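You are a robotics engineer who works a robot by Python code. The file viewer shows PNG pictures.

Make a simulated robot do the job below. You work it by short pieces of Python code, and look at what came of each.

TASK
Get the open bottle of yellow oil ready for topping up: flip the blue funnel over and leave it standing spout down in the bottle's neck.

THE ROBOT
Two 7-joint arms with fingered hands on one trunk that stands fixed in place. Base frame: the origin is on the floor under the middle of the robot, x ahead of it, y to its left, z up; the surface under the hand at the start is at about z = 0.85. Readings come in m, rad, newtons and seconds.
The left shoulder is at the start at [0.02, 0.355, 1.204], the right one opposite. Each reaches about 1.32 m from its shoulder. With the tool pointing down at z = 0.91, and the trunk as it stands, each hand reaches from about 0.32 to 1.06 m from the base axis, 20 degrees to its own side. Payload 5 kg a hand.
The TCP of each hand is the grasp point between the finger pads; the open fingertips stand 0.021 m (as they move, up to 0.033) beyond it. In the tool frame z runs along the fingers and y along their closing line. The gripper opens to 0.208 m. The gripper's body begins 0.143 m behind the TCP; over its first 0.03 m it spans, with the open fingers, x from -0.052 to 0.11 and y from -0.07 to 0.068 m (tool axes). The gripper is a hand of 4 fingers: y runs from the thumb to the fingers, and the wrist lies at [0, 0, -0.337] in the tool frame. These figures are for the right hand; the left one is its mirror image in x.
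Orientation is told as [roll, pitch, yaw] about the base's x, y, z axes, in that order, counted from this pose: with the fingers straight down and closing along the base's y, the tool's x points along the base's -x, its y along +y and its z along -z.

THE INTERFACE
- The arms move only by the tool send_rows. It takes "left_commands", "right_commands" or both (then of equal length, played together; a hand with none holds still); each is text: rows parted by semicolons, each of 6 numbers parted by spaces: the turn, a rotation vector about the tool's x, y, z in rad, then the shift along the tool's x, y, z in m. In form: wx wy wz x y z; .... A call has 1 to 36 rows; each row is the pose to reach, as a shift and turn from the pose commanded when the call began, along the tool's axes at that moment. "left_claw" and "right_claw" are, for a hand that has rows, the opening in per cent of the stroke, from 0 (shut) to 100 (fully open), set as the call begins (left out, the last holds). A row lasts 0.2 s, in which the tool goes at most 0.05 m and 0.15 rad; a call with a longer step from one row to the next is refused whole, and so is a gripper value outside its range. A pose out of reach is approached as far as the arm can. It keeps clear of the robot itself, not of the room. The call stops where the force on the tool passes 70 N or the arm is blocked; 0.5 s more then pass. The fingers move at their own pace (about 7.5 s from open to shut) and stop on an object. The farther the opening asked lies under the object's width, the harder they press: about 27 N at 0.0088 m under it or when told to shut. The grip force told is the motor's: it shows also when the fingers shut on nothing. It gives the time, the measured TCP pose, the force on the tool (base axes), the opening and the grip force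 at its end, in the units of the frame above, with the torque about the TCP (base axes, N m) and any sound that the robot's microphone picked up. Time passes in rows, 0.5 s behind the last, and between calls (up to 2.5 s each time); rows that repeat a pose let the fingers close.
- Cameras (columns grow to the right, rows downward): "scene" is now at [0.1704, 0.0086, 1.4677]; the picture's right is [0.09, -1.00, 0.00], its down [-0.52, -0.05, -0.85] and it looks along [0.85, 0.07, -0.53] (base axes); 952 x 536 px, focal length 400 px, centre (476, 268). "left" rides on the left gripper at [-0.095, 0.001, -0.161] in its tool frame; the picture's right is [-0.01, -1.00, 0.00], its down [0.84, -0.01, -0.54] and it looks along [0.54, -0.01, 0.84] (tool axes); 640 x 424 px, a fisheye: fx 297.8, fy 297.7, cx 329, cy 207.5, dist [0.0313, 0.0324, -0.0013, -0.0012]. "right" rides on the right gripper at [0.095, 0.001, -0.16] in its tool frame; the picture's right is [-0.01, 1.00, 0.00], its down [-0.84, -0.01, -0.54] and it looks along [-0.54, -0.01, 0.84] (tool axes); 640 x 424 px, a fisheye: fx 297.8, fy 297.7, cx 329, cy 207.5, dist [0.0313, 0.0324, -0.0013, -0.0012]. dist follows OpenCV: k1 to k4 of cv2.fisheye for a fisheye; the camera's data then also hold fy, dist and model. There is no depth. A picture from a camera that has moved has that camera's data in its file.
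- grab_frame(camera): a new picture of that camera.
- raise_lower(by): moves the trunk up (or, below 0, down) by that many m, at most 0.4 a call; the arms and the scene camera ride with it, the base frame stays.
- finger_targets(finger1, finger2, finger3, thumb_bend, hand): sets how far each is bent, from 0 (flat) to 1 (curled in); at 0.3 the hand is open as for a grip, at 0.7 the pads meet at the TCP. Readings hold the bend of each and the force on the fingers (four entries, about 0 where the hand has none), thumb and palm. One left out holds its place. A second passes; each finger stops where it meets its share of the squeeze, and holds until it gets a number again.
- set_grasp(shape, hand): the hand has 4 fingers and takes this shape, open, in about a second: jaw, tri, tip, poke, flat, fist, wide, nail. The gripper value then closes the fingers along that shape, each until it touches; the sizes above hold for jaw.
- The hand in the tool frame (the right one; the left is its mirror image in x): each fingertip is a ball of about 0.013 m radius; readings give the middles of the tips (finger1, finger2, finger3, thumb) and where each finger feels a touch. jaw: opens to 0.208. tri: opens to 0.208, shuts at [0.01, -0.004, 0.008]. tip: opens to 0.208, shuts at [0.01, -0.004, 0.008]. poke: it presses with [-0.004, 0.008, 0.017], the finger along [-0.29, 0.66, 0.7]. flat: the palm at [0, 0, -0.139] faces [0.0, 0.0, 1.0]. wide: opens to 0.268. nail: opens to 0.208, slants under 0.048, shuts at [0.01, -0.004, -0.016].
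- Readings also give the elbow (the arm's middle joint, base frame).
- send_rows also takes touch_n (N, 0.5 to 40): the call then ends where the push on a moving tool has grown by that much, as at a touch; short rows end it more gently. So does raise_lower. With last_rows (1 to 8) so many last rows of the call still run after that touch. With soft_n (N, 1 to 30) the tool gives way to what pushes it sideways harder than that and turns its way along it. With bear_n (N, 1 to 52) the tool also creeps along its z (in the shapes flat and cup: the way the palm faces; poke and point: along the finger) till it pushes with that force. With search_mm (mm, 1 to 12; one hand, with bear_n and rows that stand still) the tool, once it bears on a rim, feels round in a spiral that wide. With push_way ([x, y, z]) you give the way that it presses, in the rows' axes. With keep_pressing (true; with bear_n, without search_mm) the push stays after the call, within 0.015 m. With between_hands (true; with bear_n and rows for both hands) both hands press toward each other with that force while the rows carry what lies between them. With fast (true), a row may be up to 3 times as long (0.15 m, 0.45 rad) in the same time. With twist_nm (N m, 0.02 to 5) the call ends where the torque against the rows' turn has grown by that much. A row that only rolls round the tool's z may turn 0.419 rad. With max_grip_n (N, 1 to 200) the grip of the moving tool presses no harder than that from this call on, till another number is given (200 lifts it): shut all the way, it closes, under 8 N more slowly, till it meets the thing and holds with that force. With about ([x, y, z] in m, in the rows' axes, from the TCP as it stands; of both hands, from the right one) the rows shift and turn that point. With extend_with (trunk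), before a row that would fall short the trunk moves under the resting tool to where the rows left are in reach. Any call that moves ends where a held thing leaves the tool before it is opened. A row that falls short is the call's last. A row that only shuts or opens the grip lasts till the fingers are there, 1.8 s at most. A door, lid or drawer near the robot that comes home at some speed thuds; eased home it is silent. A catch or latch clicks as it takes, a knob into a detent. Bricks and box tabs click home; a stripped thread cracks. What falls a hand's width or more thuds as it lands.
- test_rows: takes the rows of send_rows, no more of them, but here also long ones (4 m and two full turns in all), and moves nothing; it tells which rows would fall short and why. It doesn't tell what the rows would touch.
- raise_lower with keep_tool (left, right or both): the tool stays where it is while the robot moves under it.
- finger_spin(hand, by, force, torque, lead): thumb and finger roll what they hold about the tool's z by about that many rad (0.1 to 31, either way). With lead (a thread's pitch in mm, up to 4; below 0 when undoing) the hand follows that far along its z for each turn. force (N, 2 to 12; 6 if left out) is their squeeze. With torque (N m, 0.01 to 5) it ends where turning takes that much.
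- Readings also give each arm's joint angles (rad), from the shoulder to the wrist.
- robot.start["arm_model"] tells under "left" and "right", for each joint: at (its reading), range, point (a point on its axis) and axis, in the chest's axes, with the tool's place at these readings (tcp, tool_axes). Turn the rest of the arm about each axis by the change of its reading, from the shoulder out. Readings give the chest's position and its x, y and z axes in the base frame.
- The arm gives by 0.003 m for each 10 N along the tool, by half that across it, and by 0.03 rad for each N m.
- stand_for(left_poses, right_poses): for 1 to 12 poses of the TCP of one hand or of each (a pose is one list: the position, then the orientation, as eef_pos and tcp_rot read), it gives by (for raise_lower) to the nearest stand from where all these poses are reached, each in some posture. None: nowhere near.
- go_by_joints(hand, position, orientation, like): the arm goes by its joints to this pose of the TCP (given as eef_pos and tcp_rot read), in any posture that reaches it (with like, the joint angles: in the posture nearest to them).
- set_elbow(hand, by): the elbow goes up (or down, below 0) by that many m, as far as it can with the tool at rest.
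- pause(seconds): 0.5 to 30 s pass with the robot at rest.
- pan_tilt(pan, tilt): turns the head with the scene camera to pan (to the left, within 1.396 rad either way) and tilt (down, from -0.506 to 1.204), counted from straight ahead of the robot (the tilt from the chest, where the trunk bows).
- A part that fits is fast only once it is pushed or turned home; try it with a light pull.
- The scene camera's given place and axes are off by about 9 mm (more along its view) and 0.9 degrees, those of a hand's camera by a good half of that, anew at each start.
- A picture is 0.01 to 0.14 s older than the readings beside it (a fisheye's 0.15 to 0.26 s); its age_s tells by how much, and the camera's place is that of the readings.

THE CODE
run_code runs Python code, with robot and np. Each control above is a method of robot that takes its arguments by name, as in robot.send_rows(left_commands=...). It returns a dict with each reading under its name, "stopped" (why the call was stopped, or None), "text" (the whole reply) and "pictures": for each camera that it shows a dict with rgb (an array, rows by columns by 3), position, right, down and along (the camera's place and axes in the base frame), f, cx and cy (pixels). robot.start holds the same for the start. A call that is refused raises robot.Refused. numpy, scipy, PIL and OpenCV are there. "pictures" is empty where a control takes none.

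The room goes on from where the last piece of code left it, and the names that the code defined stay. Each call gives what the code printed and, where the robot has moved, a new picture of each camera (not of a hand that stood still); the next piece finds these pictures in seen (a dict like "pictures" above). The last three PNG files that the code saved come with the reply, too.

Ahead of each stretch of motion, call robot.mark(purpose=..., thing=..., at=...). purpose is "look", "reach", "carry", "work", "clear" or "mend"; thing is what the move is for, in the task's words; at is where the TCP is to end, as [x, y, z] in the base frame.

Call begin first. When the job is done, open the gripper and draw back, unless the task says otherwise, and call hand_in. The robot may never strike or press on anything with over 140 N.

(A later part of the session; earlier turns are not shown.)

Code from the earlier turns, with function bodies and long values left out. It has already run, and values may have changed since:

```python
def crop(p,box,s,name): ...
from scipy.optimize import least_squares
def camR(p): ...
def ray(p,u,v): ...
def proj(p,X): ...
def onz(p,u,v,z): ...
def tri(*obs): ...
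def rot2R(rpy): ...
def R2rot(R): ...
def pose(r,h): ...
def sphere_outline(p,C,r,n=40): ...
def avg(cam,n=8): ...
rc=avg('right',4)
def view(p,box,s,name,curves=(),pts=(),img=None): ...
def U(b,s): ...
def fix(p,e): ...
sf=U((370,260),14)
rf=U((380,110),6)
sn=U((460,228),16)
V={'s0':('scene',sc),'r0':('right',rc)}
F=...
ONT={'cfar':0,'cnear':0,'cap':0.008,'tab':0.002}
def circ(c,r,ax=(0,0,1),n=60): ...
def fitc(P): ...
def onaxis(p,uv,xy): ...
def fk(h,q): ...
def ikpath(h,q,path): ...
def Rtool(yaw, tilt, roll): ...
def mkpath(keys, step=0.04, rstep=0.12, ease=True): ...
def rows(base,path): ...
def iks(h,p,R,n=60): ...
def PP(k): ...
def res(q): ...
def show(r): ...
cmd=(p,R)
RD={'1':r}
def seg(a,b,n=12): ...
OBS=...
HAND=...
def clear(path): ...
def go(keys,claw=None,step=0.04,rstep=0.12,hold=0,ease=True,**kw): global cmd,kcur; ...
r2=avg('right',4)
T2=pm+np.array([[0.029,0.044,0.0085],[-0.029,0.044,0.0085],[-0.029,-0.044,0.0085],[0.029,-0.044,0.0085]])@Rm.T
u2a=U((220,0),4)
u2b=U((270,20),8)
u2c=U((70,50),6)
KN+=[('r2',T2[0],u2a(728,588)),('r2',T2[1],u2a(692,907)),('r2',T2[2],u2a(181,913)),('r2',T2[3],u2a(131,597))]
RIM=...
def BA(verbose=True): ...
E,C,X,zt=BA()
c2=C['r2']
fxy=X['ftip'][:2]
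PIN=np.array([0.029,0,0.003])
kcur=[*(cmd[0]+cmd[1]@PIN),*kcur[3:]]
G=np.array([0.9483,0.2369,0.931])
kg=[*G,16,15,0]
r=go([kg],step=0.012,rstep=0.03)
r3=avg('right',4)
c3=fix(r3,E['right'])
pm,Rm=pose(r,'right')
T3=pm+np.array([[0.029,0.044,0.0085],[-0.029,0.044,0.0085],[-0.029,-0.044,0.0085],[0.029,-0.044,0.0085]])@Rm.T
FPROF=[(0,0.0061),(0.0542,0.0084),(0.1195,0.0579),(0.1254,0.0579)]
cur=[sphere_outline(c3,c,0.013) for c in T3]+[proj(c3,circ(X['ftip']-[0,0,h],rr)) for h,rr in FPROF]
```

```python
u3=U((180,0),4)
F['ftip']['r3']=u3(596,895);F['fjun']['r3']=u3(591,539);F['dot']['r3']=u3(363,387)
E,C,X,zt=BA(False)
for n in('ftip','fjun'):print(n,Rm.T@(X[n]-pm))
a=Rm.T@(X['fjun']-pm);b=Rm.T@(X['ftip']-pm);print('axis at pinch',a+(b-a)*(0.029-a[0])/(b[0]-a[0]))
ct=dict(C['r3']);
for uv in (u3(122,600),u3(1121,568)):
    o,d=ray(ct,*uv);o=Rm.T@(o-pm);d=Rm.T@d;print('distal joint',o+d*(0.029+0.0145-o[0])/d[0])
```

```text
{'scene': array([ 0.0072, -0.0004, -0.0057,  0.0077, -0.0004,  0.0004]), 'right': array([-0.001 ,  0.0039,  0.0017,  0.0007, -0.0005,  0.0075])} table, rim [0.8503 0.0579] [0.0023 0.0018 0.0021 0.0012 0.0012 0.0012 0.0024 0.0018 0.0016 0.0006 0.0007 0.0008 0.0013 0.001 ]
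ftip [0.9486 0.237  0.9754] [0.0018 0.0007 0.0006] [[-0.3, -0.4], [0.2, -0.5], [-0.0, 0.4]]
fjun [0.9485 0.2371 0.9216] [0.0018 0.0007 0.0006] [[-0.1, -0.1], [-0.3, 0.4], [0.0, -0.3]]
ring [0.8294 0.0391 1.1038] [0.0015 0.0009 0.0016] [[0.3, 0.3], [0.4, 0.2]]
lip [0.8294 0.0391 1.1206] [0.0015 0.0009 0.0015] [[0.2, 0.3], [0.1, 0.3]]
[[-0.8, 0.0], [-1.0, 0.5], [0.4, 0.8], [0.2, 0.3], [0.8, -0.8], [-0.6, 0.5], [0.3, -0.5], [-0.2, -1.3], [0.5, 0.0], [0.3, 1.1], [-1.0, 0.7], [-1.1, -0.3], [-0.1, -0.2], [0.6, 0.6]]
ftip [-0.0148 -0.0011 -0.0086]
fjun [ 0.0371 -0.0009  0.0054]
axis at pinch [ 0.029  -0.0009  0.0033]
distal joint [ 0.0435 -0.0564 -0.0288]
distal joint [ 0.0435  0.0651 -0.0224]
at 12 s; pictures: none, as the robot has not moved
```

```python
PIN=np.array([0.029,0,0.008]);kcur=[*(cmd[0]+cmd[1]@PIN),*kcur[3:]]
G=np.array([0.9488,0.2367,0.930]);kg=[*G,16,15,0];NK=X['lip'].copy()
robot.mark(purpose='reach',thing='blue funnel',at=PP(kg)[0].tolist())
r=go([kg],step=0.003,ease=False)
r=robot.finger_targets(finger1=0.7,thumb_bend=0.7,finger2=0.5,finger3=0.5,hand='right');show(r)
```

```text
stopped None
clock: 12.2
right_eef_pos: [0.9493, 0.2365, 0.9609]
right_tcp_rot: [-0.006, -1.305, 0.281]
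right_wrist_force: [-0.4, -0.1, -1.0]
right_ft_torque: [0.01, -0.06, -0.02]
right_width: 0.0623
right_grasp_force: 0.0
right_shape: tip
right_bend: [0.58, 0.58, 0.58, 0.58]
right_finger forces: [0.0, 0.0, 0.0, 0.0, 0.0, 0.0]
right_fingertips: [[0.0282, 0.0441, 0.0094], [-0.0288, 0.0437, 0.0096], [-0.0286, -0.0437, 0.0092], [0.0285, -0.0435, 0.0075]]
right_joint angles: [1.733, -0.136, -2.114, 1.356, 0.328, -1.026, 0.431]
right_elbow: [0.5165, -0.2528, 1.2645]
right joints allow a turn about the tool's z of: [3.84, -0.698]
trunk travel left (down, up): [-0.582, 0.039]
chest position: [-0.0002, -0.0006, 1.2042]
chest axes: [[1.0, 0.0, -0.0007], [0.0, 1.0, -0.0001], [0.0007, 0.0001, 1.0]]
head pan, tilt: [0.086, 0.553]
rows 2 err [ 0.0007 -0.0001  0.0008] [ 0.0043  0.004  -0.0005]
stopped None
clock: 13.5
right_eef_pos: [0.949, 0.2365, 0.9611]
right_tcp_rot: [-0.006, -1.305, 0.281]
right_wrist_force: [0.7, -0.2, 1.5]
right_mean force: [0.16, 0.03, -0.14]
right_ft_torque: [-0.01, -0.02, 0.02]
right_width: 0.0225
right_grasp_force: 3.7
right_shape: fingers
right_bend: [0.66, 0.5, 0.5, 0.7]
right_finger forces: [3.6, 0.0, 0.0, 0.0, 3.5, 0.0]
right_fingertips: [[0.029, 0.0229, 0.0108], [-0.0284, 0.0648, 0.0078], [-0.0288, -0.0652, 0.0076], [0.0287, -0.0146, 0.0093]]
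right_touch: [[0.0309, 0.0134, 0.0069], -, -, [0.0296, -0.005, 0.0068]]
right_joint angles: [1.733, -0.136, -2.114, 1.356, 0.33, -1.026, 0.431]
right_elbow: [0.5165, -0.2528, 1.2645]
trunk travel left (down, up): [-0.582, 0.039]
chest position: [-0.0002, -0.0007, 1.2042]
chest axes: [[1.0, 0.0, -0.0006], [0.0, 1.0, 0.0], [0.0006, 0.0, 1.0]]
head pan, tilt: [0.086, 0.553]
at 13 s; pictures: scene, right
```

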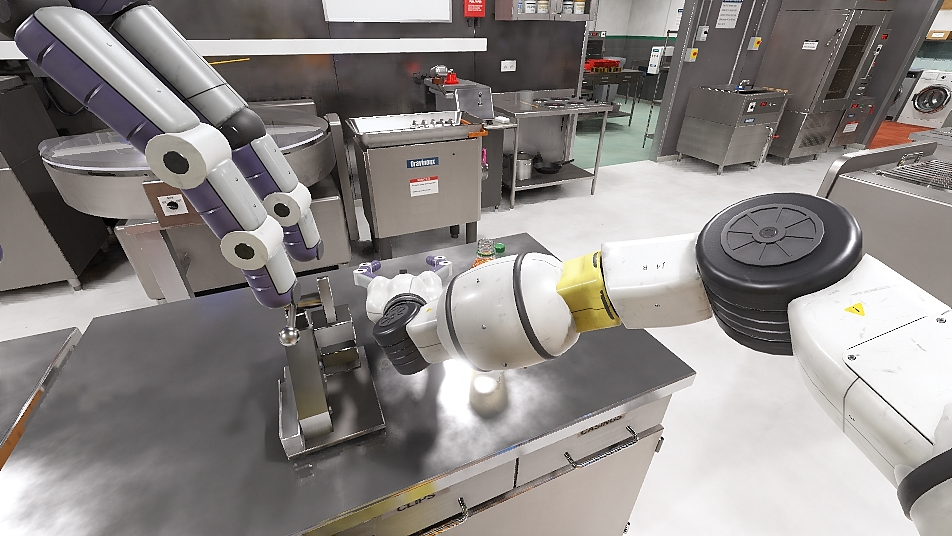

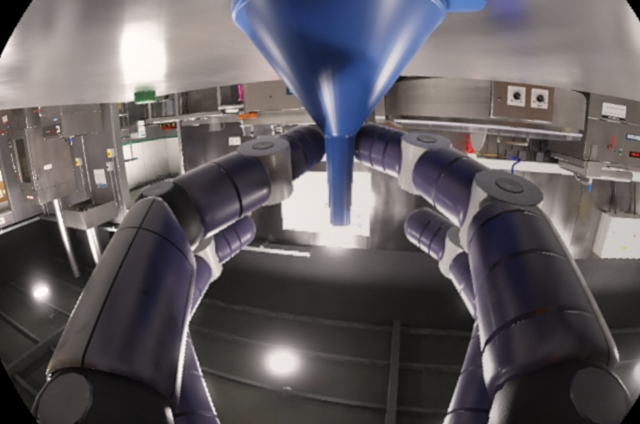

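```python
def toolcam(p,r):
    c=fix(p,E['right']);pm,Rm=pose(r,'right');q=dict(c);q['position']=Rm.T@(c['position']-pm)
    for k in('right','down','along'):q[k]=Rm.T@c[k]
    return q
g=robot.grab_frame(camera='right');print(g['text'])
r4=avg('right',4);ct=toolcam(r4,r);pm,Rm=pose(r,'right')
ft=Rm.T@(X['ftip']-pm)+[0,0.004,0];fa=Rm.T@[0,0,-1.]
FPROF=[(0,0.0061),(0.0538,0.0084),(0.119,0.0582),(0.125,0.0582)]
cur=[sphere_outline(ct,np.array(c),0.013) for c in r['right_fingertips']]+[proj(ct,circ(ft+h*fa,rr,fa)) for h,rr in FPROF]
view(r4,(200,0,500,260),4,'a.png',cur);view(r4,(270,90,410,240),8,'b.png');print(ft,fa)
```

```text
taken
[-0.0137  0.0045 -0.004 ] [0.9649 0.0016 0.2627]
at 13 s; pictures: a.png, b.png
```

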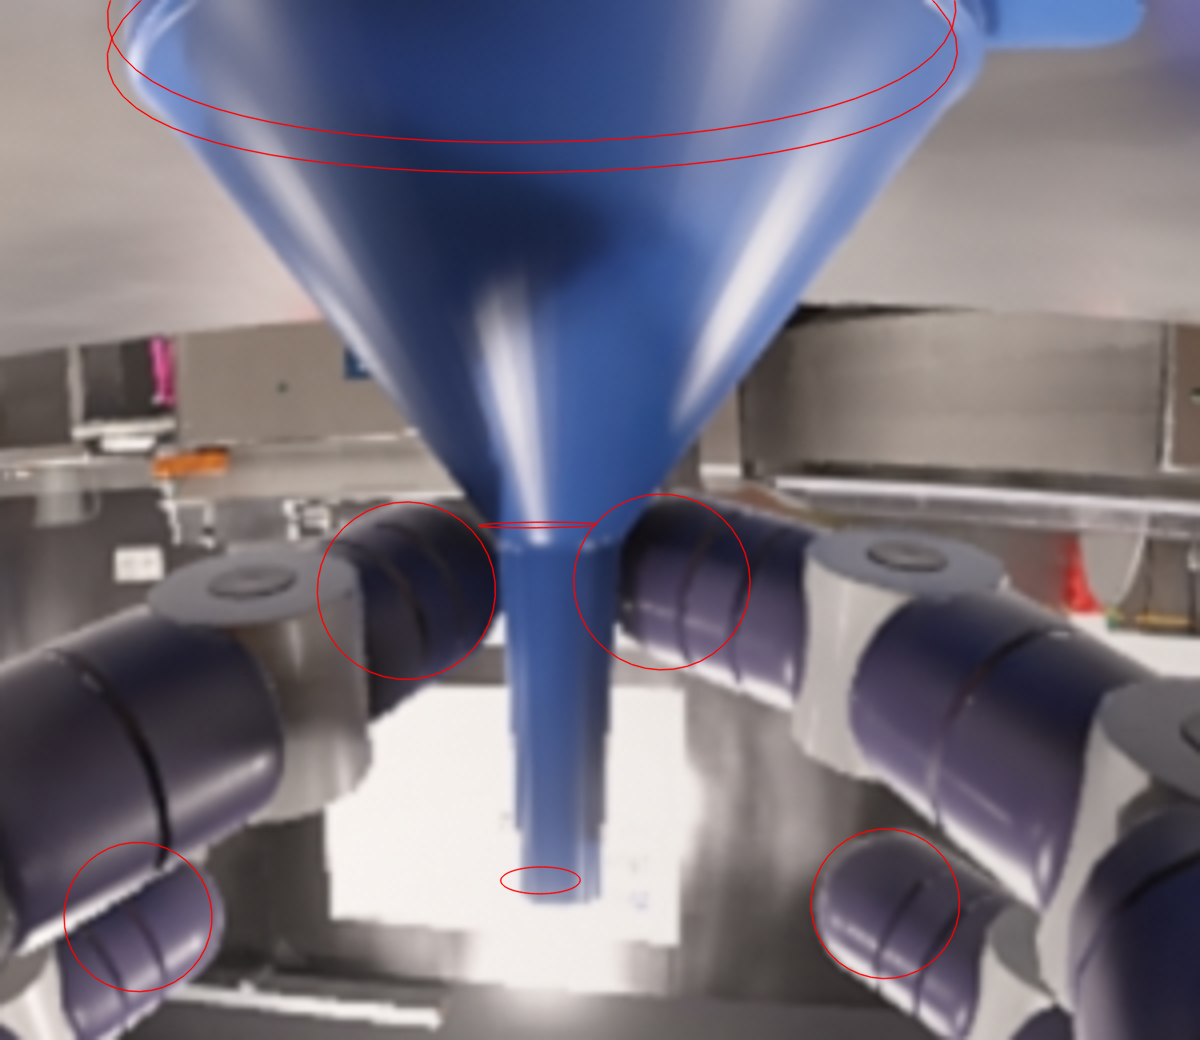

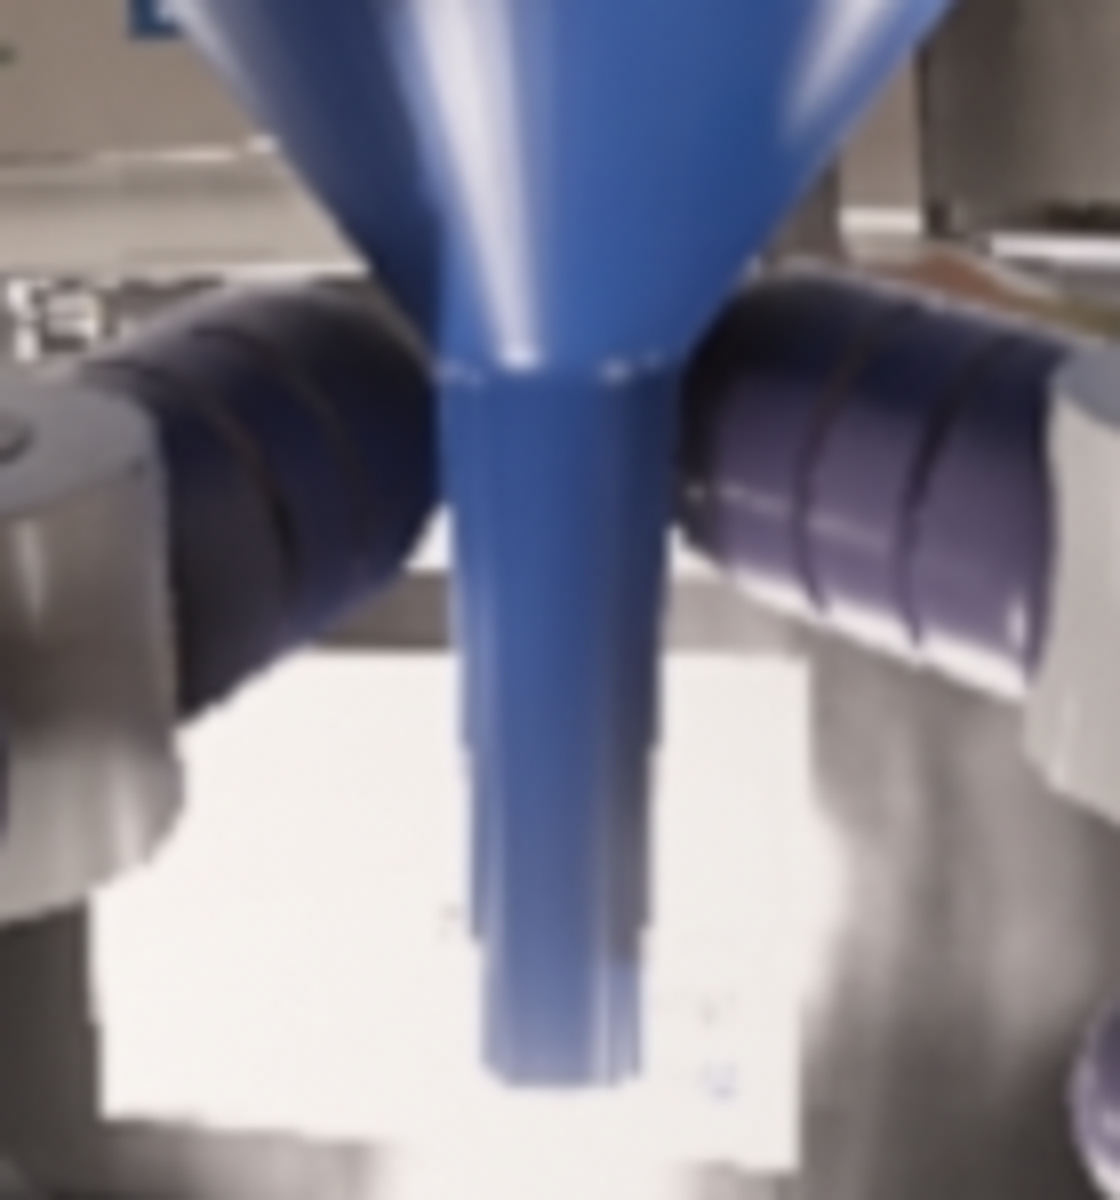

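```python
r=robot.finger_targets(finger1=0.76,thumb_bend=0.76,hand='right');show(r)
r4=avg('right',4);ct=toolcam(r4,r)
cur=[sphere_outline(ct,np.array(c),0.013) for c in r['right_fingertips']]+[proj(ct,circ(ft+h*fa,rr,fa)) for h,rr in FPROF]
view(r4,(200,0,500,260),4,'a.png',cur)
```

```text
stopped None
clock: 14.4
right_eef_pos: [0.9491, 0.2364, 0.9611]
right_tcp_rot: [-0.006, -1.305, 0.281]
right_wrist_force: [-0.5, 0.1, -0.1]
right_mean force: [-0.15, -0.1, -0.12]
right_ft_torque: [-0.02, -0.03, -0.03]
right_width: 0.0056
right_grasp_force: 0.1
right_shape: fingers
right_bend: [0.67, 0.5, 0.5, 0.75]
right_finger forces: [0.0, 0.0, 0.0, 0.0, 0.0, 0.1]
right_fingertips: [[0.0291, 0.0194, 0.0097], [-0.0284, 0.0648, 0.0078], [-0.0288, -0.0652, 0.0076], [0.0292, 0.001, 0.0015]]
right_joint angles: [1.733, -0.136, -2.114, 1.356, 0.33, -1.026, 0.431]
right_elbow: [0.5165, -0.2528, 1.2645]
trunk travel left (down, up): [-0.582, 0.039]
chest position: [-0.0003, -0.0007, 1.2042]
chest axes: [[1.0, 0.0, -0.0006], [0.0, 1.0, 0.0], [0.0006, 0.0, 1.0]]
head pan, tilt: [0.086, 0.553]
at 14 s; pictures: scene, right, a.png
```

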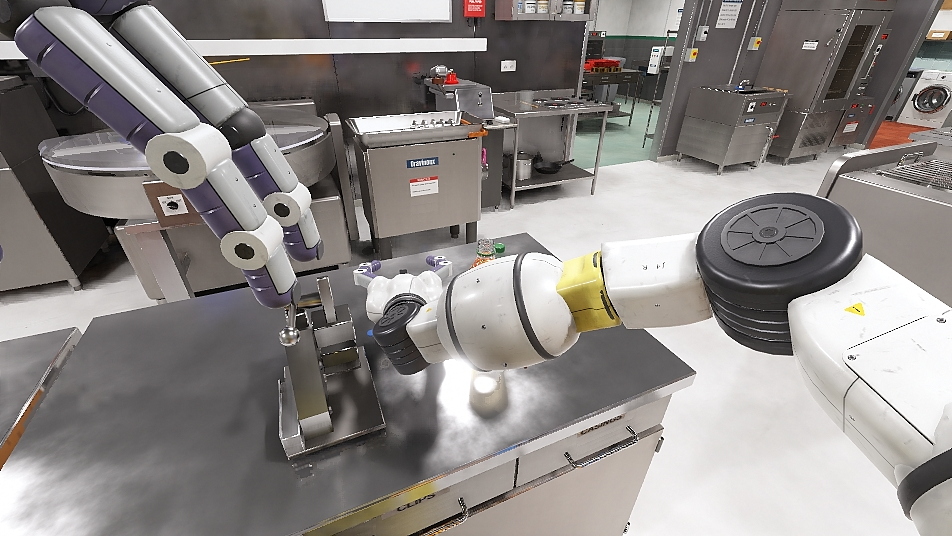

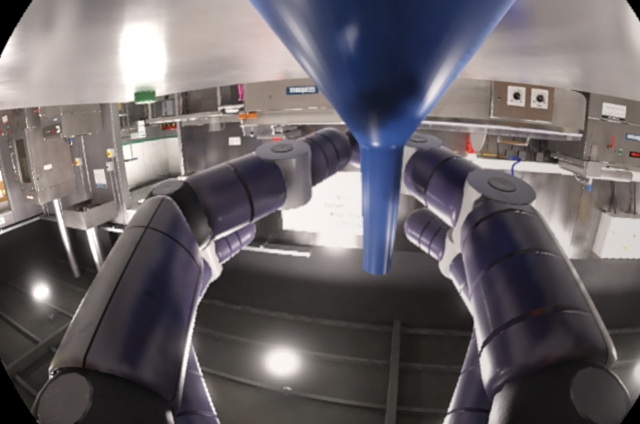

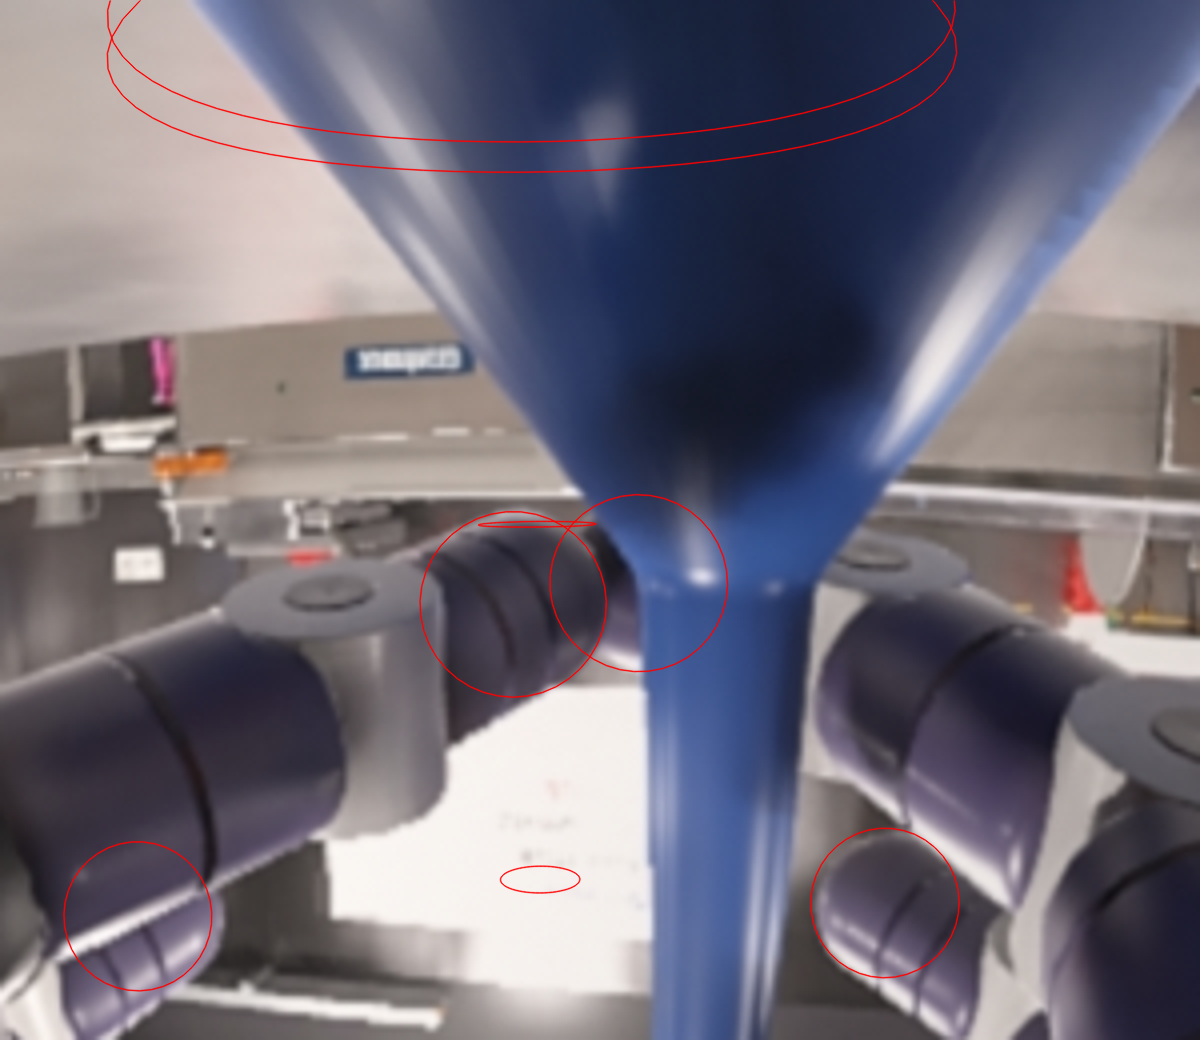

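```python
V['r4']=('right',r4);RD['4']=r
s4=avg('scene',2)
view(r4,(0,0,640,424),2,'a.png')
view(s4,(290,235,510,385),6,'b.png')
view(rc,(540,125,630,195),12,'c.png')
```

```text
at 14 s; pictures: a.png, b.png, c.png
```

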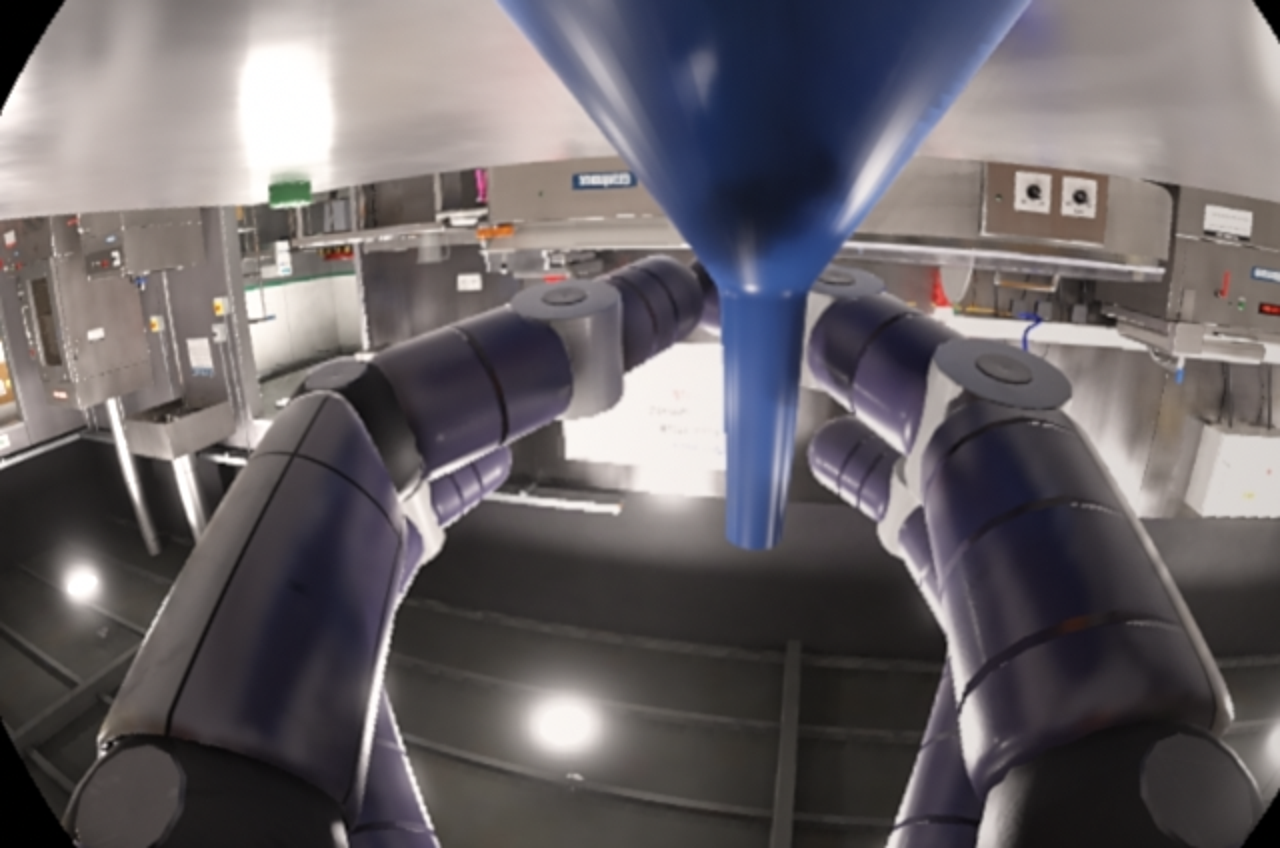

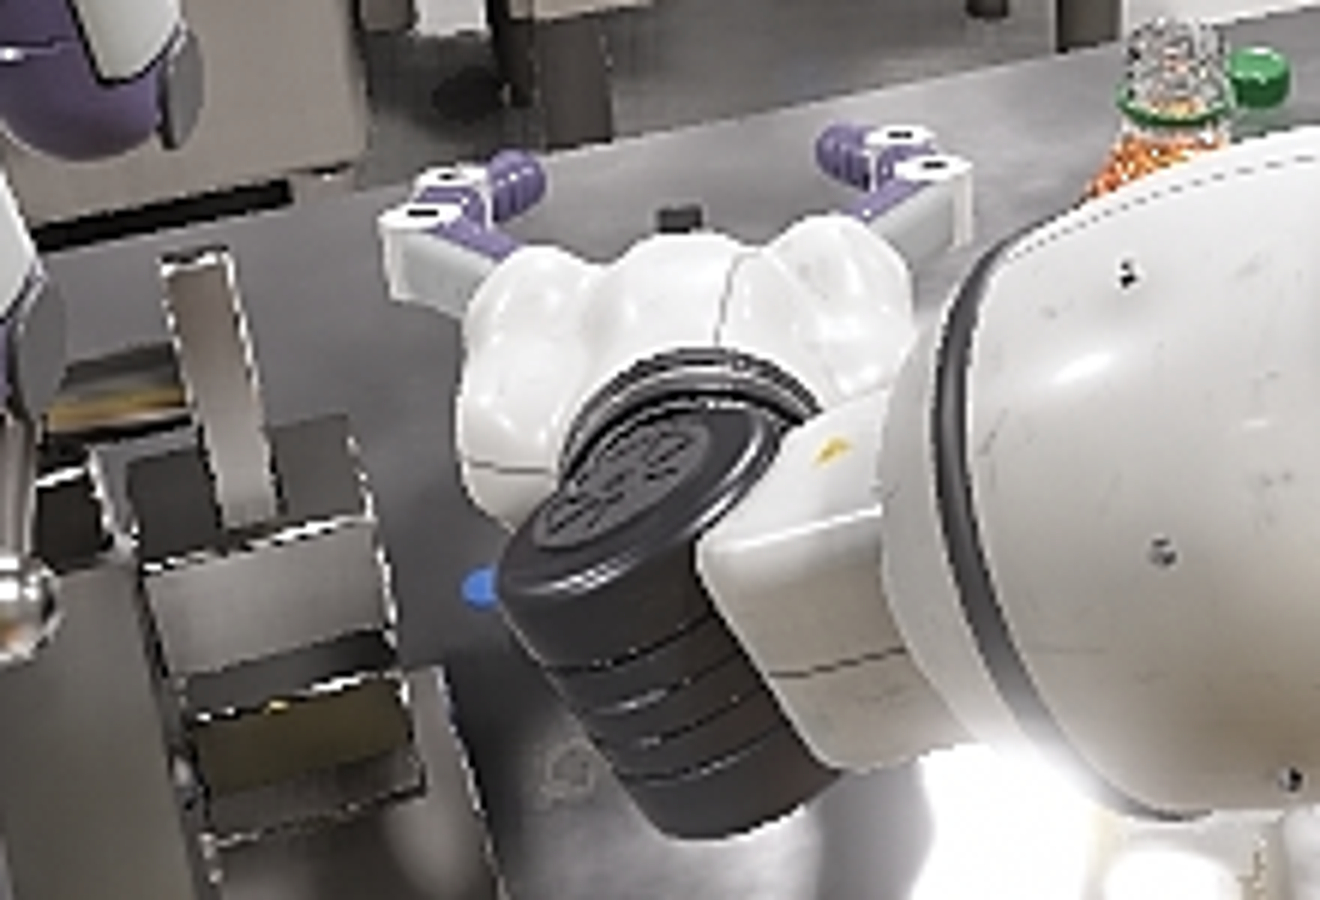

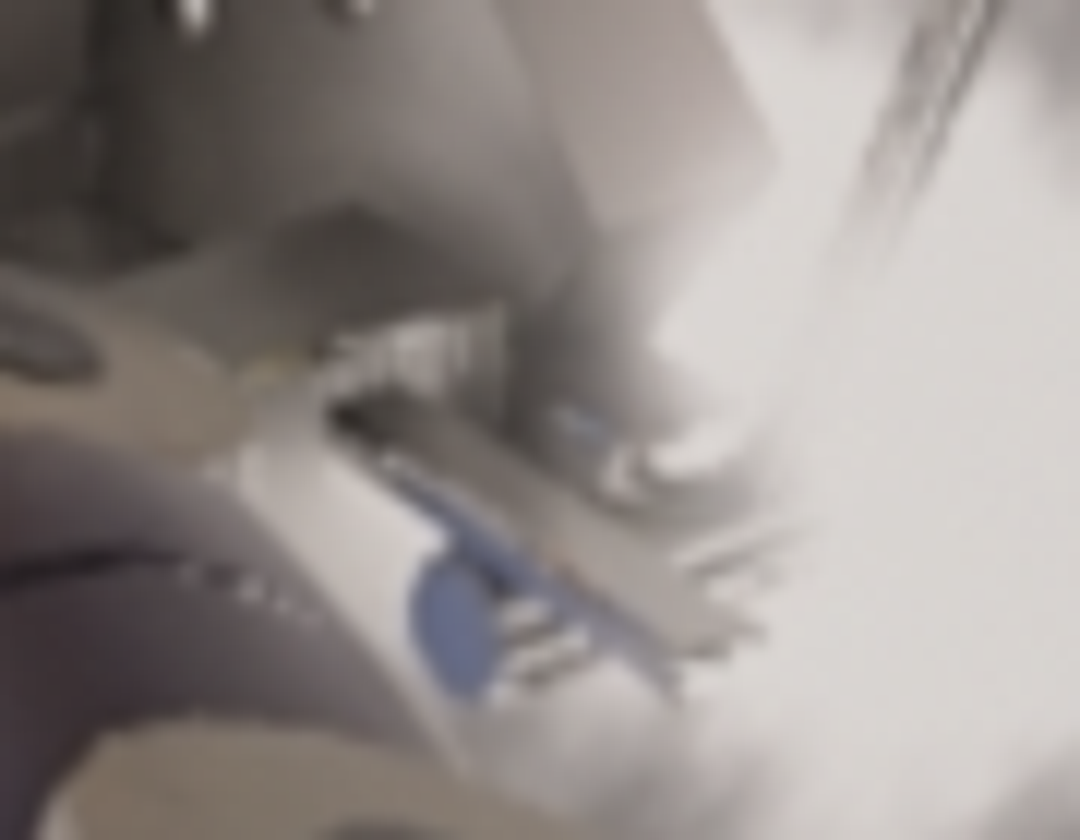

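```python
from scipy.ndimage import map_coordinates, gaussian_filter
def sil(cam,tip,ax,prof,ns=(10,14)):
    # silhouette points of spout and cone, with outward 3d normals
    ax=ax/np.linalg.norm(ax);out=[];nor=[];lab=[]
    for j,((h0,r0),(h1,r1)) in enumerate(zip(prof[:2],prof[1:3])):
        k=(r1-r0)/(h1-h0);apex=tip+ax*(h0-r0/k);v=cam['position']-apex;va=v@ax;e1=v-va*ax;rho=np.linalg.norm(e1);e1/=rho;e2=np.cross(ax,e1)
        c=np.clip(k*va/rho,-.99,.99)
        for sg in(-1,1):
            n=c*e1+sg*np.sqrt(1-c*c)*e2
            for t in np.linspace(0.08,0.94,ns[j]):
                out.append(tip+ax*(h0+t*(h1-h0))+n*(r0+t*(r1-r0)));nn=n-k*ax;nor.append(nn/np.linalg.norm(nn));lab.append((j,sg))
    return np.array(out),np.array(nor),lab
def fcurves(cam,tip,ax,prof=None):
    prof=prof or FPROF;P,_,lab=sil(cam,tip,ax,prof);lab=np.array(lab)
    return [proj(cam,circ(tip+h*ax,rr,ax)) for h,rr in prof]+[proj(cam,P[(lab[:,0]==j)&(lab[:,1]==s)]) for j in(0,1) for s in(-1,1)]
def surf_dist(cam,uv,tip,ax,prof,hr):
    # least radial gap between a ray and the funnel, for axis heights in hr
    o,d=ray(cam,*uv);L=np.linalg.norm(tip-o);t=np.linspace(max(L-0.12,0.01),L+0.16,1401);Q=o+np.outer(t,d)-tip;h=Q@ax
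    rad=np.linalg.norm(Q-np.outer(h,ax),axis=1);(h0,r0),(h1,r1)=prof[hr],prof[hr+1]
    return (rad-(r0+(h-h0)*(r1-r0)/(h1-h0))).min()
ct=toolcam(r4,r);pm,Rm=pose(r,'right');u=U((0,0),2);u4=U((200,0),4)
fa=Rm.T@[0,0,-1.]
def res(x):
    return np.r_[proj(ct,x)[0]-u(754,537),proj(ct,x+0.0538*fa)[0]-u4(726,583),[2000*surf_dist(ct,u(*q),x,fa,FPROF,1) for q in[(499,0),(1033,0),(620,155),(912,160)]]]
s=least_squares(res,[-0.01,0.02,-0.05]);print(s.x,s.fun);ft=s.x;Ftip=cmd[0]+cmd[1]@ft;print('world',Ftip,pm+Rm@ft)
view(r4,(200,0,560,300),3,'a.png',fcurves(ct,ft,fa))
cs4=fix(s4,E['scene']);us=U((290,235),6)
for nm,uv in [('f2 mid',us(422,213)),('f2 dist',us(445,176)),('f3 mid',us(932,164)),('f3 dist',us(900,134))]:
    o,d=ray(cs4,*uv);o=Rm.T@(o-pm);d=Rm.T@d;print(nm,o+d*(-0.044-o[0])/d[0])
for nm,uv in [('f1 mid',u(1004,368)),('f1 dist',u(834,277)),('th dist',u(565,296))]:
    o,d=ray(ct,*uv);print(nm,o+d*(0.044-o[0])/d[0])
cs=C['s0'];cr=C['r0'];uc=U((540,125),12)
b1=tri((cs4,*us(143,570)),(cr,*uc(503,303)));b2=tri((cs4,*us(178,678)),(cr,*uc(352,203)));print('block top left',b1,'bottom left',b2)
zb=b1[0][2];BLK=[onz(cs4,*us(*q),zb) for q in[(372,513),(346,417)]];print(BLK)
print('post',tri((cs4,*us(226,255)),(cr,*uc(680,665))),'tab',onz(cs4,*us(480,590),0.852))
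```

```text
[ 0.0001  0.0218 -0.061 ] [ 0.499  -0.8227  0.9746 -3.3826 -4.1036 -2.5988 -0.1686  0.007 ]
world [0.886  0.2413 0.9758] [0.8865 0.2414 0.977 ]
f2 mid [-0.044   0.0897 -0.0763]
f2 dist [-0.044   0.0859 -0.0277]
f3 mid [-0.044  -0.0907 -0.0733]
f3 dist [-0.044  -0.0835 -0.0257]
f1 mid [ 0.044   0.0658 -0.0656]
f1 dist [ 0.044   0.0445 -0.0186]
th dist [ 0.044  -0.0193 -0.0305]
block top left (array([0.6982, 0.338 , 0.9993]), [0.0006, 0.0006]) bottom left (array([0.6965, 0.3348, 0.9581]), [0.0005, 0.0005])
[array([0.7302, 0.2789, 0.9993]), array([0.7774, 0.3048, 0.9993])]
post (array([0.7263, 0.3053, 1.0945]), [0.0, 0.0]) tab [0.864  0.3081 0.852 ]
at 14 s; pictures: a.png
```

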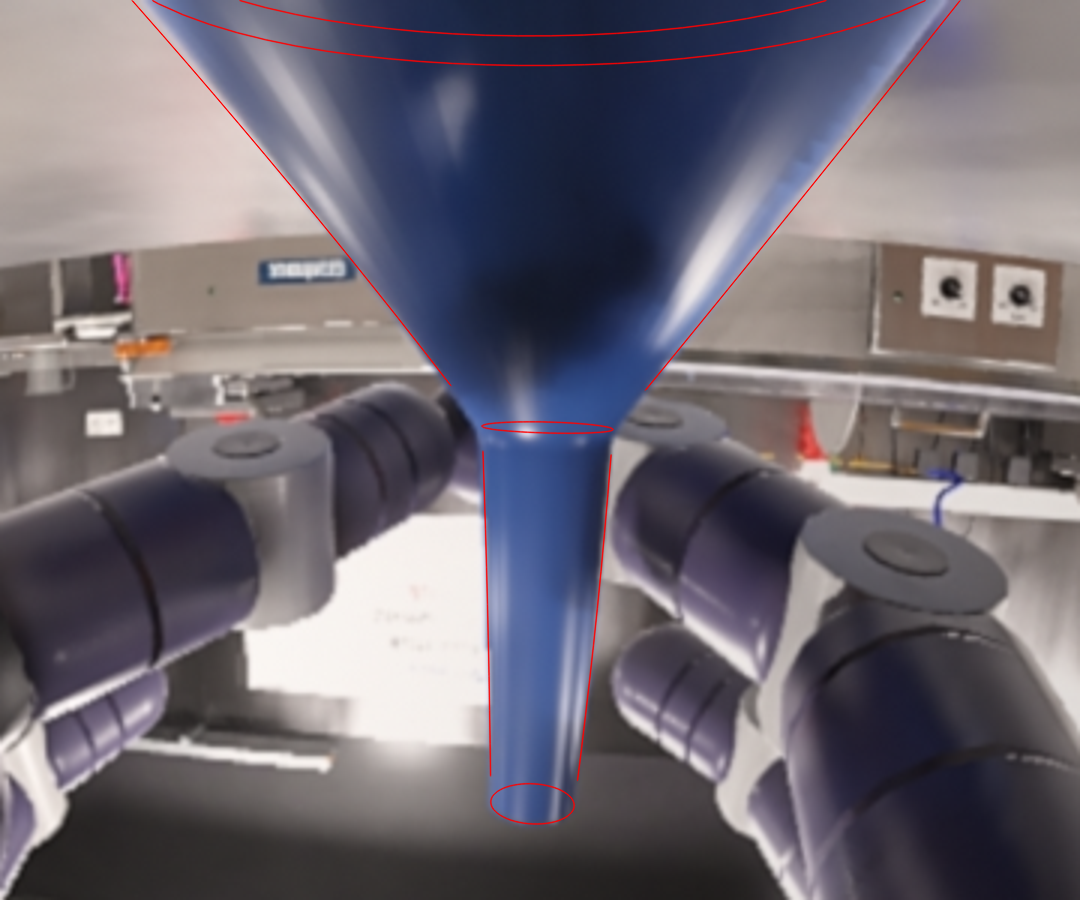

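```python
def finger(sx,sy,b):
    mid=np.array([sx*.029,sy*(0.090-(b-0.5)*0.137),-0.075+(b-0.5)*0.054]);tip=np.array([sx*.029,sy*(0.013+(0.7-b)*0.26),0.008])
    dist=np.array([sx*.029,sy*(0.085-(b-0.5)*0.231),-0.027+(b-0.5)*0.048])
    return np.vstack([seg([sx*.029,sy*.042,-.15],mid),seg(mid,dist,6),seg(dist,tip,5)])
def sethand(b1,b2):
    HAND['fingers']=(np.vstack([finger(1,1,b1),finger(1,-1,b1)]),0.017);HAND['idle']=(np.vstack([finger(-1,1,b2),finger(-1,-1,b2)]),0.017)
    HAND['palm']=(np.array([[x,y,z] for x in(-.029,0,.029) for y in(-.043,0,.043) for z in(-.16,-.175,-.19)]),0.028)
    HAND['wrist']=(seg([0,0,-0.21],[0,0,-0.34]),0.06)
e=np.array([-0.479,0.878,0])
OBS['block']=(np.vstack([seg(BLK[0],BLK[1])+e*w+[0,0,-dz] for w in(0,0.015,0.03,0.05) for dz in(0,0.02,0.04,0.08,0.12)]),0.0)
OBS['post']=(np.vstack([seg([0.726,0.305,1.0],[0.726,0.305,1.095]),seg([0.76,0.324,1.0],[0.76,0.324,1.06])]),0.003)
OBS['bottle']=(seg([*NK[:2],0.86],[*NK[:2],1.03]),0.05)
G=np.array([0.888,0.241,0.930])
for b2 in(0.5,0.6):
  sethand(0.63,b2)
  for tilt in(15,22,28):
    for yaw in(18,23,28):
        print(b2,tilt,yaw,{k:v for k,v in clear([PP([*G,yaw,tilt,0])]).items() if v[0]<0.04})
```

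```text
0.5 15 18 {'bottle': (0.032, 'idle'), 'post': (0.021, 'idle'), 'block': (0.002, 'idle'), 'table': (0.036, 'cam')}
0.5 15 23 {'bottle': (0.031, 'idle'), 'post': (0.022, 'idle'), 'block': (0.002, 'idle'), 'table': (0.036, 'cam')}
0.5 15 28 {'bottle': (0.029, 'idle'), 'post': (0.024, 'idle'), 'block': (0.003, 'idle'), 'table': (0.036, 'cam')}
0.5 22 18 {'bottle': (0.038, 'idle'), 'post': (0.027, 'idle'), 'block': (0.01, 'fingers')}
0.5 22 23 {'bottle': (0.037, 'idle'), 'post': (0.027, 'idle'), 'block': (0.012, 'idle')}
0.5 22 28 {'bottle': (0.03, 'palm'), 'post': (0.027, 'idle'), 'block': (0.01, 'idle')}
0.5 28 18 {'post': (0.033, 'idle'), 'block': (0.012, 'fingers')}
0.5 28 23 {'post': (0.033, 'idle'), 'block': (0.015, 'fingers')}
0.5 28 28 {'bottle': (0.03, 'palm'), 'post': (0.032, 'idle'), 'block': (0.018, 'idle')}
0.6 15 18 {'post': (0.033, 'idle'), 'block': (0.01, 'fingers'), 'table': (0.036, 'cam')}
0.6 15 23 {'bottle': (0.039, 'fingers'), 'post': (0.036, 'idle'), 'block': (0.014, 'fingers'), 'table': (0.036, 'cam')}
0.6 15 28 {'bottle': (0.03, 'palm'), 'post': (0.039, 'idle'), 'block': (0.017, 'idle'), 'table': (0.036, 'cam')}
0.6 22 18 {'post': (0.037, 'palm'), 'block': (0.01, 'fingers')}
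0.6 22 23 {'block': (0.013, 'fingers')}
0.6 22 28 {'bottle': (0.03, 'palm'), 'block': (0.019, 'fingers')}
0.6 28 18 {'post': (0.037, 'palm'), 'block': (0.012, 'fingers')}
0.6 28 23 {'block': (0.015, 'fingers')}
0.6 28 28 {'bottle': (0.03, 'palm'), 'block': (0.02, 'fingers')}
at 14 s; pictures: none, as the robot has not moved
```

```python
def edges(cam,tip,ax,prof,w=4,ns=(14,22),skip=None):
    P,Nn,lab=sil(cam,tip,ax,prof,ns);uv=proj(cam,P);n=proj(cam,P+1e-4*Nn)-uv;n/=np.linalg.norm(n,axis=1)[:,None]
    im=cam['rgb'].astype(float);t=np.arange(-w,w+.01,0.1);out=[]
    for a,b,l in zip(uv,n,lab):
        q=a+np.outer(t,b)-0.5
        if q.min()<1 or q[:,0].max()>im.shape[1]-2 or q[:,1].max()>im.shape[0]-2: continue
        v=np.array([map_coordinates(im[:,:,c],[q[:,1],q[:,0]],order=1) for c in range(3)]);v=gaussian_filter(v,(0,5))
        bl=v[2]-v[0];g=np.linalg.norm(np.gradient(v,axis=1),axis=0)*0.5-np.gradient(bl)*1.5;i=g.argmax()
        if 2<i<len(t)-3 and g[i]>1.5 and v[:,-1].min()<228 and bl[:i].max()-bl[-1]>15: out.append((a+t[i]*b,l[0]))
    return out
def mkprof(x): return [(0,x[0]),(x[1],x[2]),(0.119,x[3]),(0.125,x[3])]
views={k:(toolcam(V['r'+k][1],RD[k]),pose(RD[k],'right')) for k in '234'}
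feat={'2':(u2b(440,1069),u2b(434,378)),'3':(u3(596,895),u3(591,539)),'4':(u(754,536),u4(726,580))}
tips={k:v[1][1].T@(X['ftip']-v[1][0]) for k,v in views.items()};tips['4']=ft+[0,0,0.002];sh=np.array([0.0061,0.0538,0.0084,0.0575])
for it in range(2):
    ED={k:edges(c,tips[k],ps[1].T@[0,0,-1.],mkprof(sh)) for k,(c,ps) in views.items()}
    def res(x):
        pf=mkprof(x[:4]);o=[]
        for i,(k,(c,ps)) in enumerate(views.items()):
            t=x[4+3*i:7+3*i];a=ps[1].T@[0,0,-1.];L=np.linalg.norm(t-c['position'])
            o+=[[surf_dist(c,q,t,a,pf,j)*298/L/0.5 for q,j in ED[k]],(proj(c,t)[0]-feat[k][0])/0.4,(proj(c,t+a*x[1])[0]-feat[k][1])/1.0]
            W=ps[0]+ps[1]@t
            o.append((W-X['ftip'])/0.0015 if k!='4' else [(W[2]-X['ftip'][2])/0.0015])
        return np.concatenate(o)
    s=least_squares(res,np.r_[sh,tips['2'],tips['3'],tips['4']],loss='soft_l1',x_scale=0.001,diff_step=None)
    sh=s.x[:4];tips=dict(zip('234',s.x[4:].reshape(3,3)))
print(sh,np.sqrt(np.mean(s.fun**2)))
for k,(c,ps) in views.items(): print(k,tips[k],ps[0]+ps[1]@tips[k],len(ED[k]))
FPROF=mkprof(sh)
view(r3,(180,0,480,260),4,'a.png',fcurves(views['3'][0],tips['3'],fa),[q for q,_ in ED['3']])
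view(r4,(200,0,560,300),3,'b.png',fcurves(views['4'][0],tips['4'],fa),[q for q,_ in ED['4']])
```

```text
[0.006  0.053  0.0084 0.0563] 0.836723310945029
2 [ 0.0224 -0.0011  0.0169] [0.9477 0.2369 0.9751] 61
3 [-0.015  -0.0008 -0.0082] [0.949  0.2374 0.9754] 55
4 [ 0.0003  0.0215 -0.0615] [0.8861 0.241  0.9769] 57
at 14 s; pictures: a.png, b.png
```

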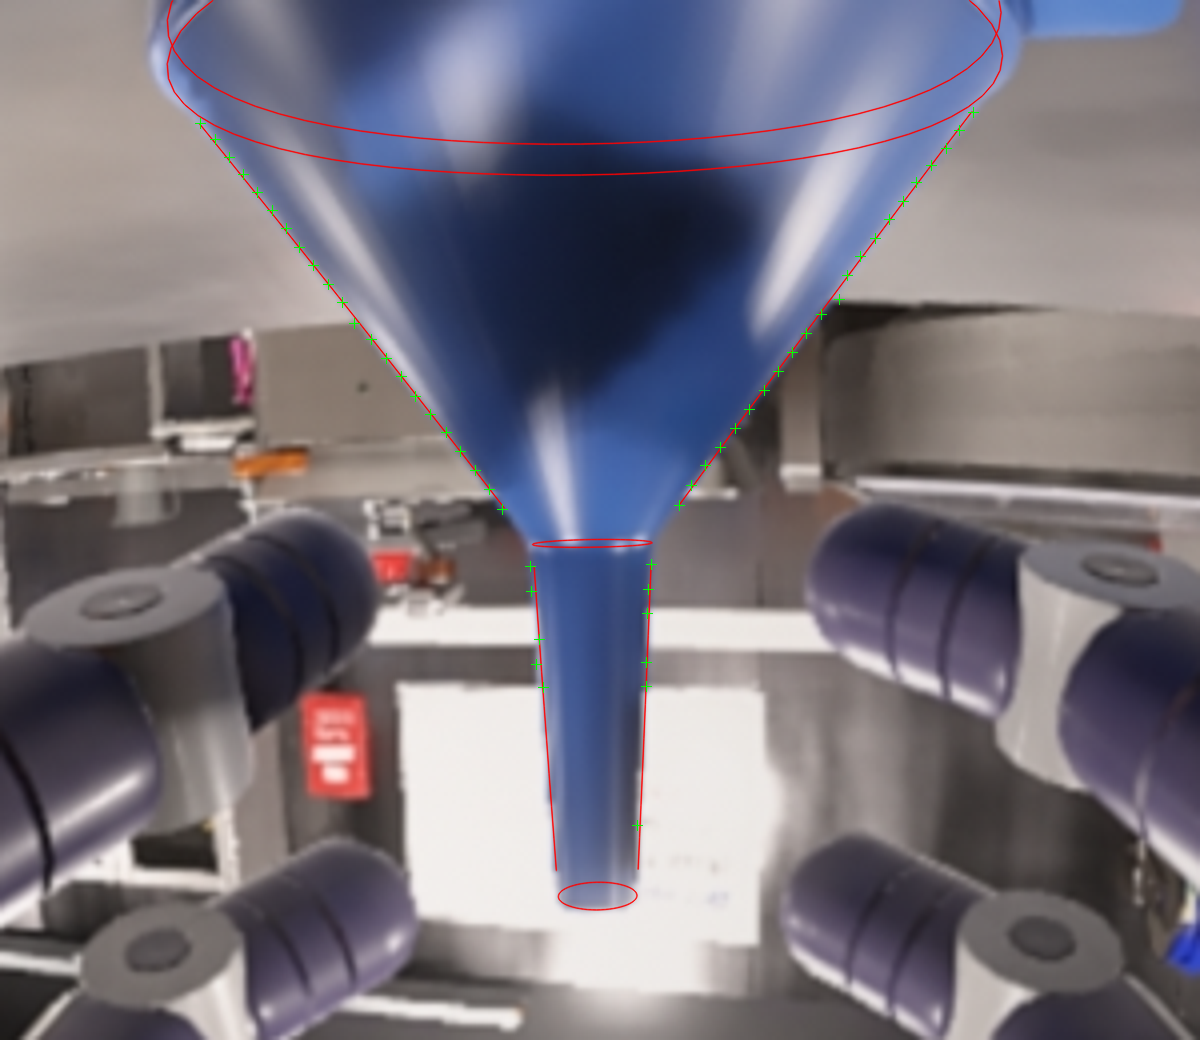

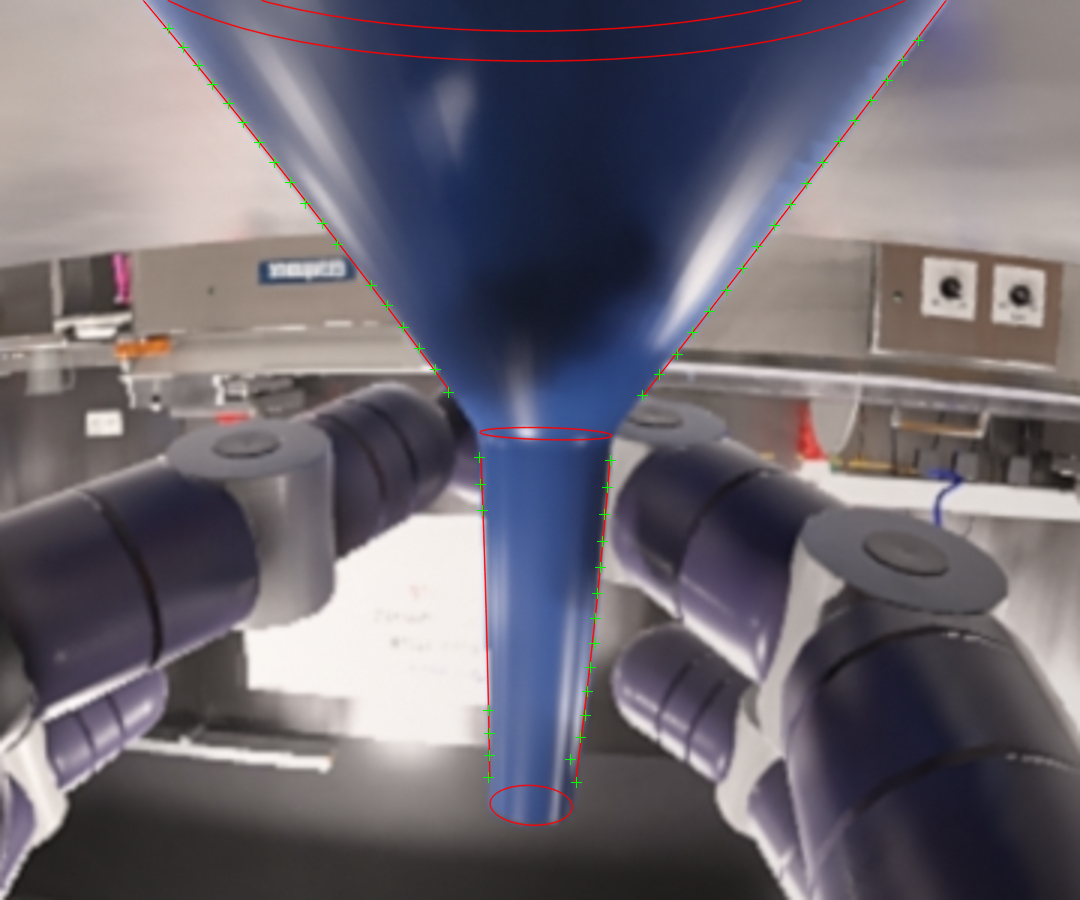

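```python
Ftip=cmd[0]+cmd[1]@tips['4'];print(Ftip)
PIN=np.array([0.029,0,0.0118]);kcur=[*(cmd[0]+cmd[1]@PIN),*kcur[3:]]
G=Ftip-[0,0,0.053-0.0055];kg=[*G,26,20,0]
d=np.array([np.cos(np.radians(22)),np.sin(np.radians(22)),0]);km=[*(G+0.032*d+[0,-0.003,0.001]),22,18,0]
sethand(0.63,0.56);path=mkpath([kcur,km,kg],0.01,0.03);print(len(path),clear(path))
def fclear(path,tip):
    m=9
    for p_,R_ in path:
        for hn in('fingers','idle'):
            W=p_+HAND[hn][0]@R_.T;h=tip[2]-W[:,2];rad=np.linalg.norm(W[:,:2]-tip[:2],axis=1)
            m=min(m,(np.minimum(rad-0.0084,(rad-0.0084-(h-0.053)*0.726)*0.81)-0.013).min())
    return m
print(fclear(path,Ftip))
robot.mark(purpose='mend',thing='blue funnel',at=PP(kg)[0].tolist())
r=robot.finger_targets(finger1=0.63,thumb_bend=0.63,finger2=0.56,finger3=0.56,hand='right');print(r['right_fingertips'],r['right_finger forces'])
if fclear(path,Ftip)>0.004 and min(v[0] for v in clear(path).values())>0.01:
    r=go([km,kg],step=0.01,rstep=0.03)
    r5=avg('right',4);ct=toolcam(r5,r);fa=cmd[1].T@[0,0,-1.];ft=cmd[1].T@(Ftip-cmd[0])
    view(r5,(180,0,480,260),4,'a.png',fcurves(ct,ft,fa)+[sphere_outline(ct,np.array(c),0.013) for c in r['right_fingertips']])
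```

```text
[0.8855 0.2409 0.9757]
9 {'bottle': (0.035, 'fingers'), 'neck': (0.067, 'palm'), 'post': (0.031, 'idle'), 'lever': (0.087, 'idle'), 'block': (0.011, 'idle'), 'plate': (0.069, 'cam'), 'wedge': (0.083, 'palm'), 'table': (0.037, 'cam')}
0.009387575617166964
[[0.029, 0.0304, 0.0089], [-0.0289, 0.0502, 0.0081], [-0.0294, -0.0494, 0.0078], [0.0293, -0.0292, 0.0083]] [0.0, 0.1, 0.0, 0.1, 0.1, 0.0]
stopped None
clock: 17.6
right_eef_pos: [0.8841, 0.2392, 0.9598]
right_tcp_rot: [0.006, -1.228, 0.446]
right_wrist_force: [0.8, 1.1, 0.2]
right_ft_torque: [-0.03, 0.01, 0.01]
right_width: 0.0468
right_grasp_force: 0.0
right_shape: fingers
right_bend: [0.63, 0.56, 0.56, 0.63]
right_finger forces: [0.1, 0.1, 0.0, 0.0, 0.0, 0.1]
right_fingertips: [[0.029, 0.0304, 0.0089], [-0.0289, 0.0502, 0.0081], [-0.0294, -0.0494, 0.0078], [0.0291, -0.0311, 0.0084]]
right_joint angles: [1.792, -0.031, -2.098, 1.564, 0.316, -0.927, 0.401]
right_elbow: [0.5198, -0.3042, 1.2985]
right joints allow a turn about the tool's z of: [4.014, -0.873]
trunk travel left (down, up): [-0.582, 0.039]
chest position: [0.0007, 0.0001, 1.2044]
chest axes: [[1.0, -0.0001, -0.0006], [0.0001, 1.0, -0.0001], [0.0006, 0.0001, 1.0]]
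head pan, tilt: [0.086, 0.553]
rows 9 err [-0.0003 -0.0012  0.0003] [ 0.0013 -0.0063  0.0026]
at 18 s; pictures: scene, right, a.png
```

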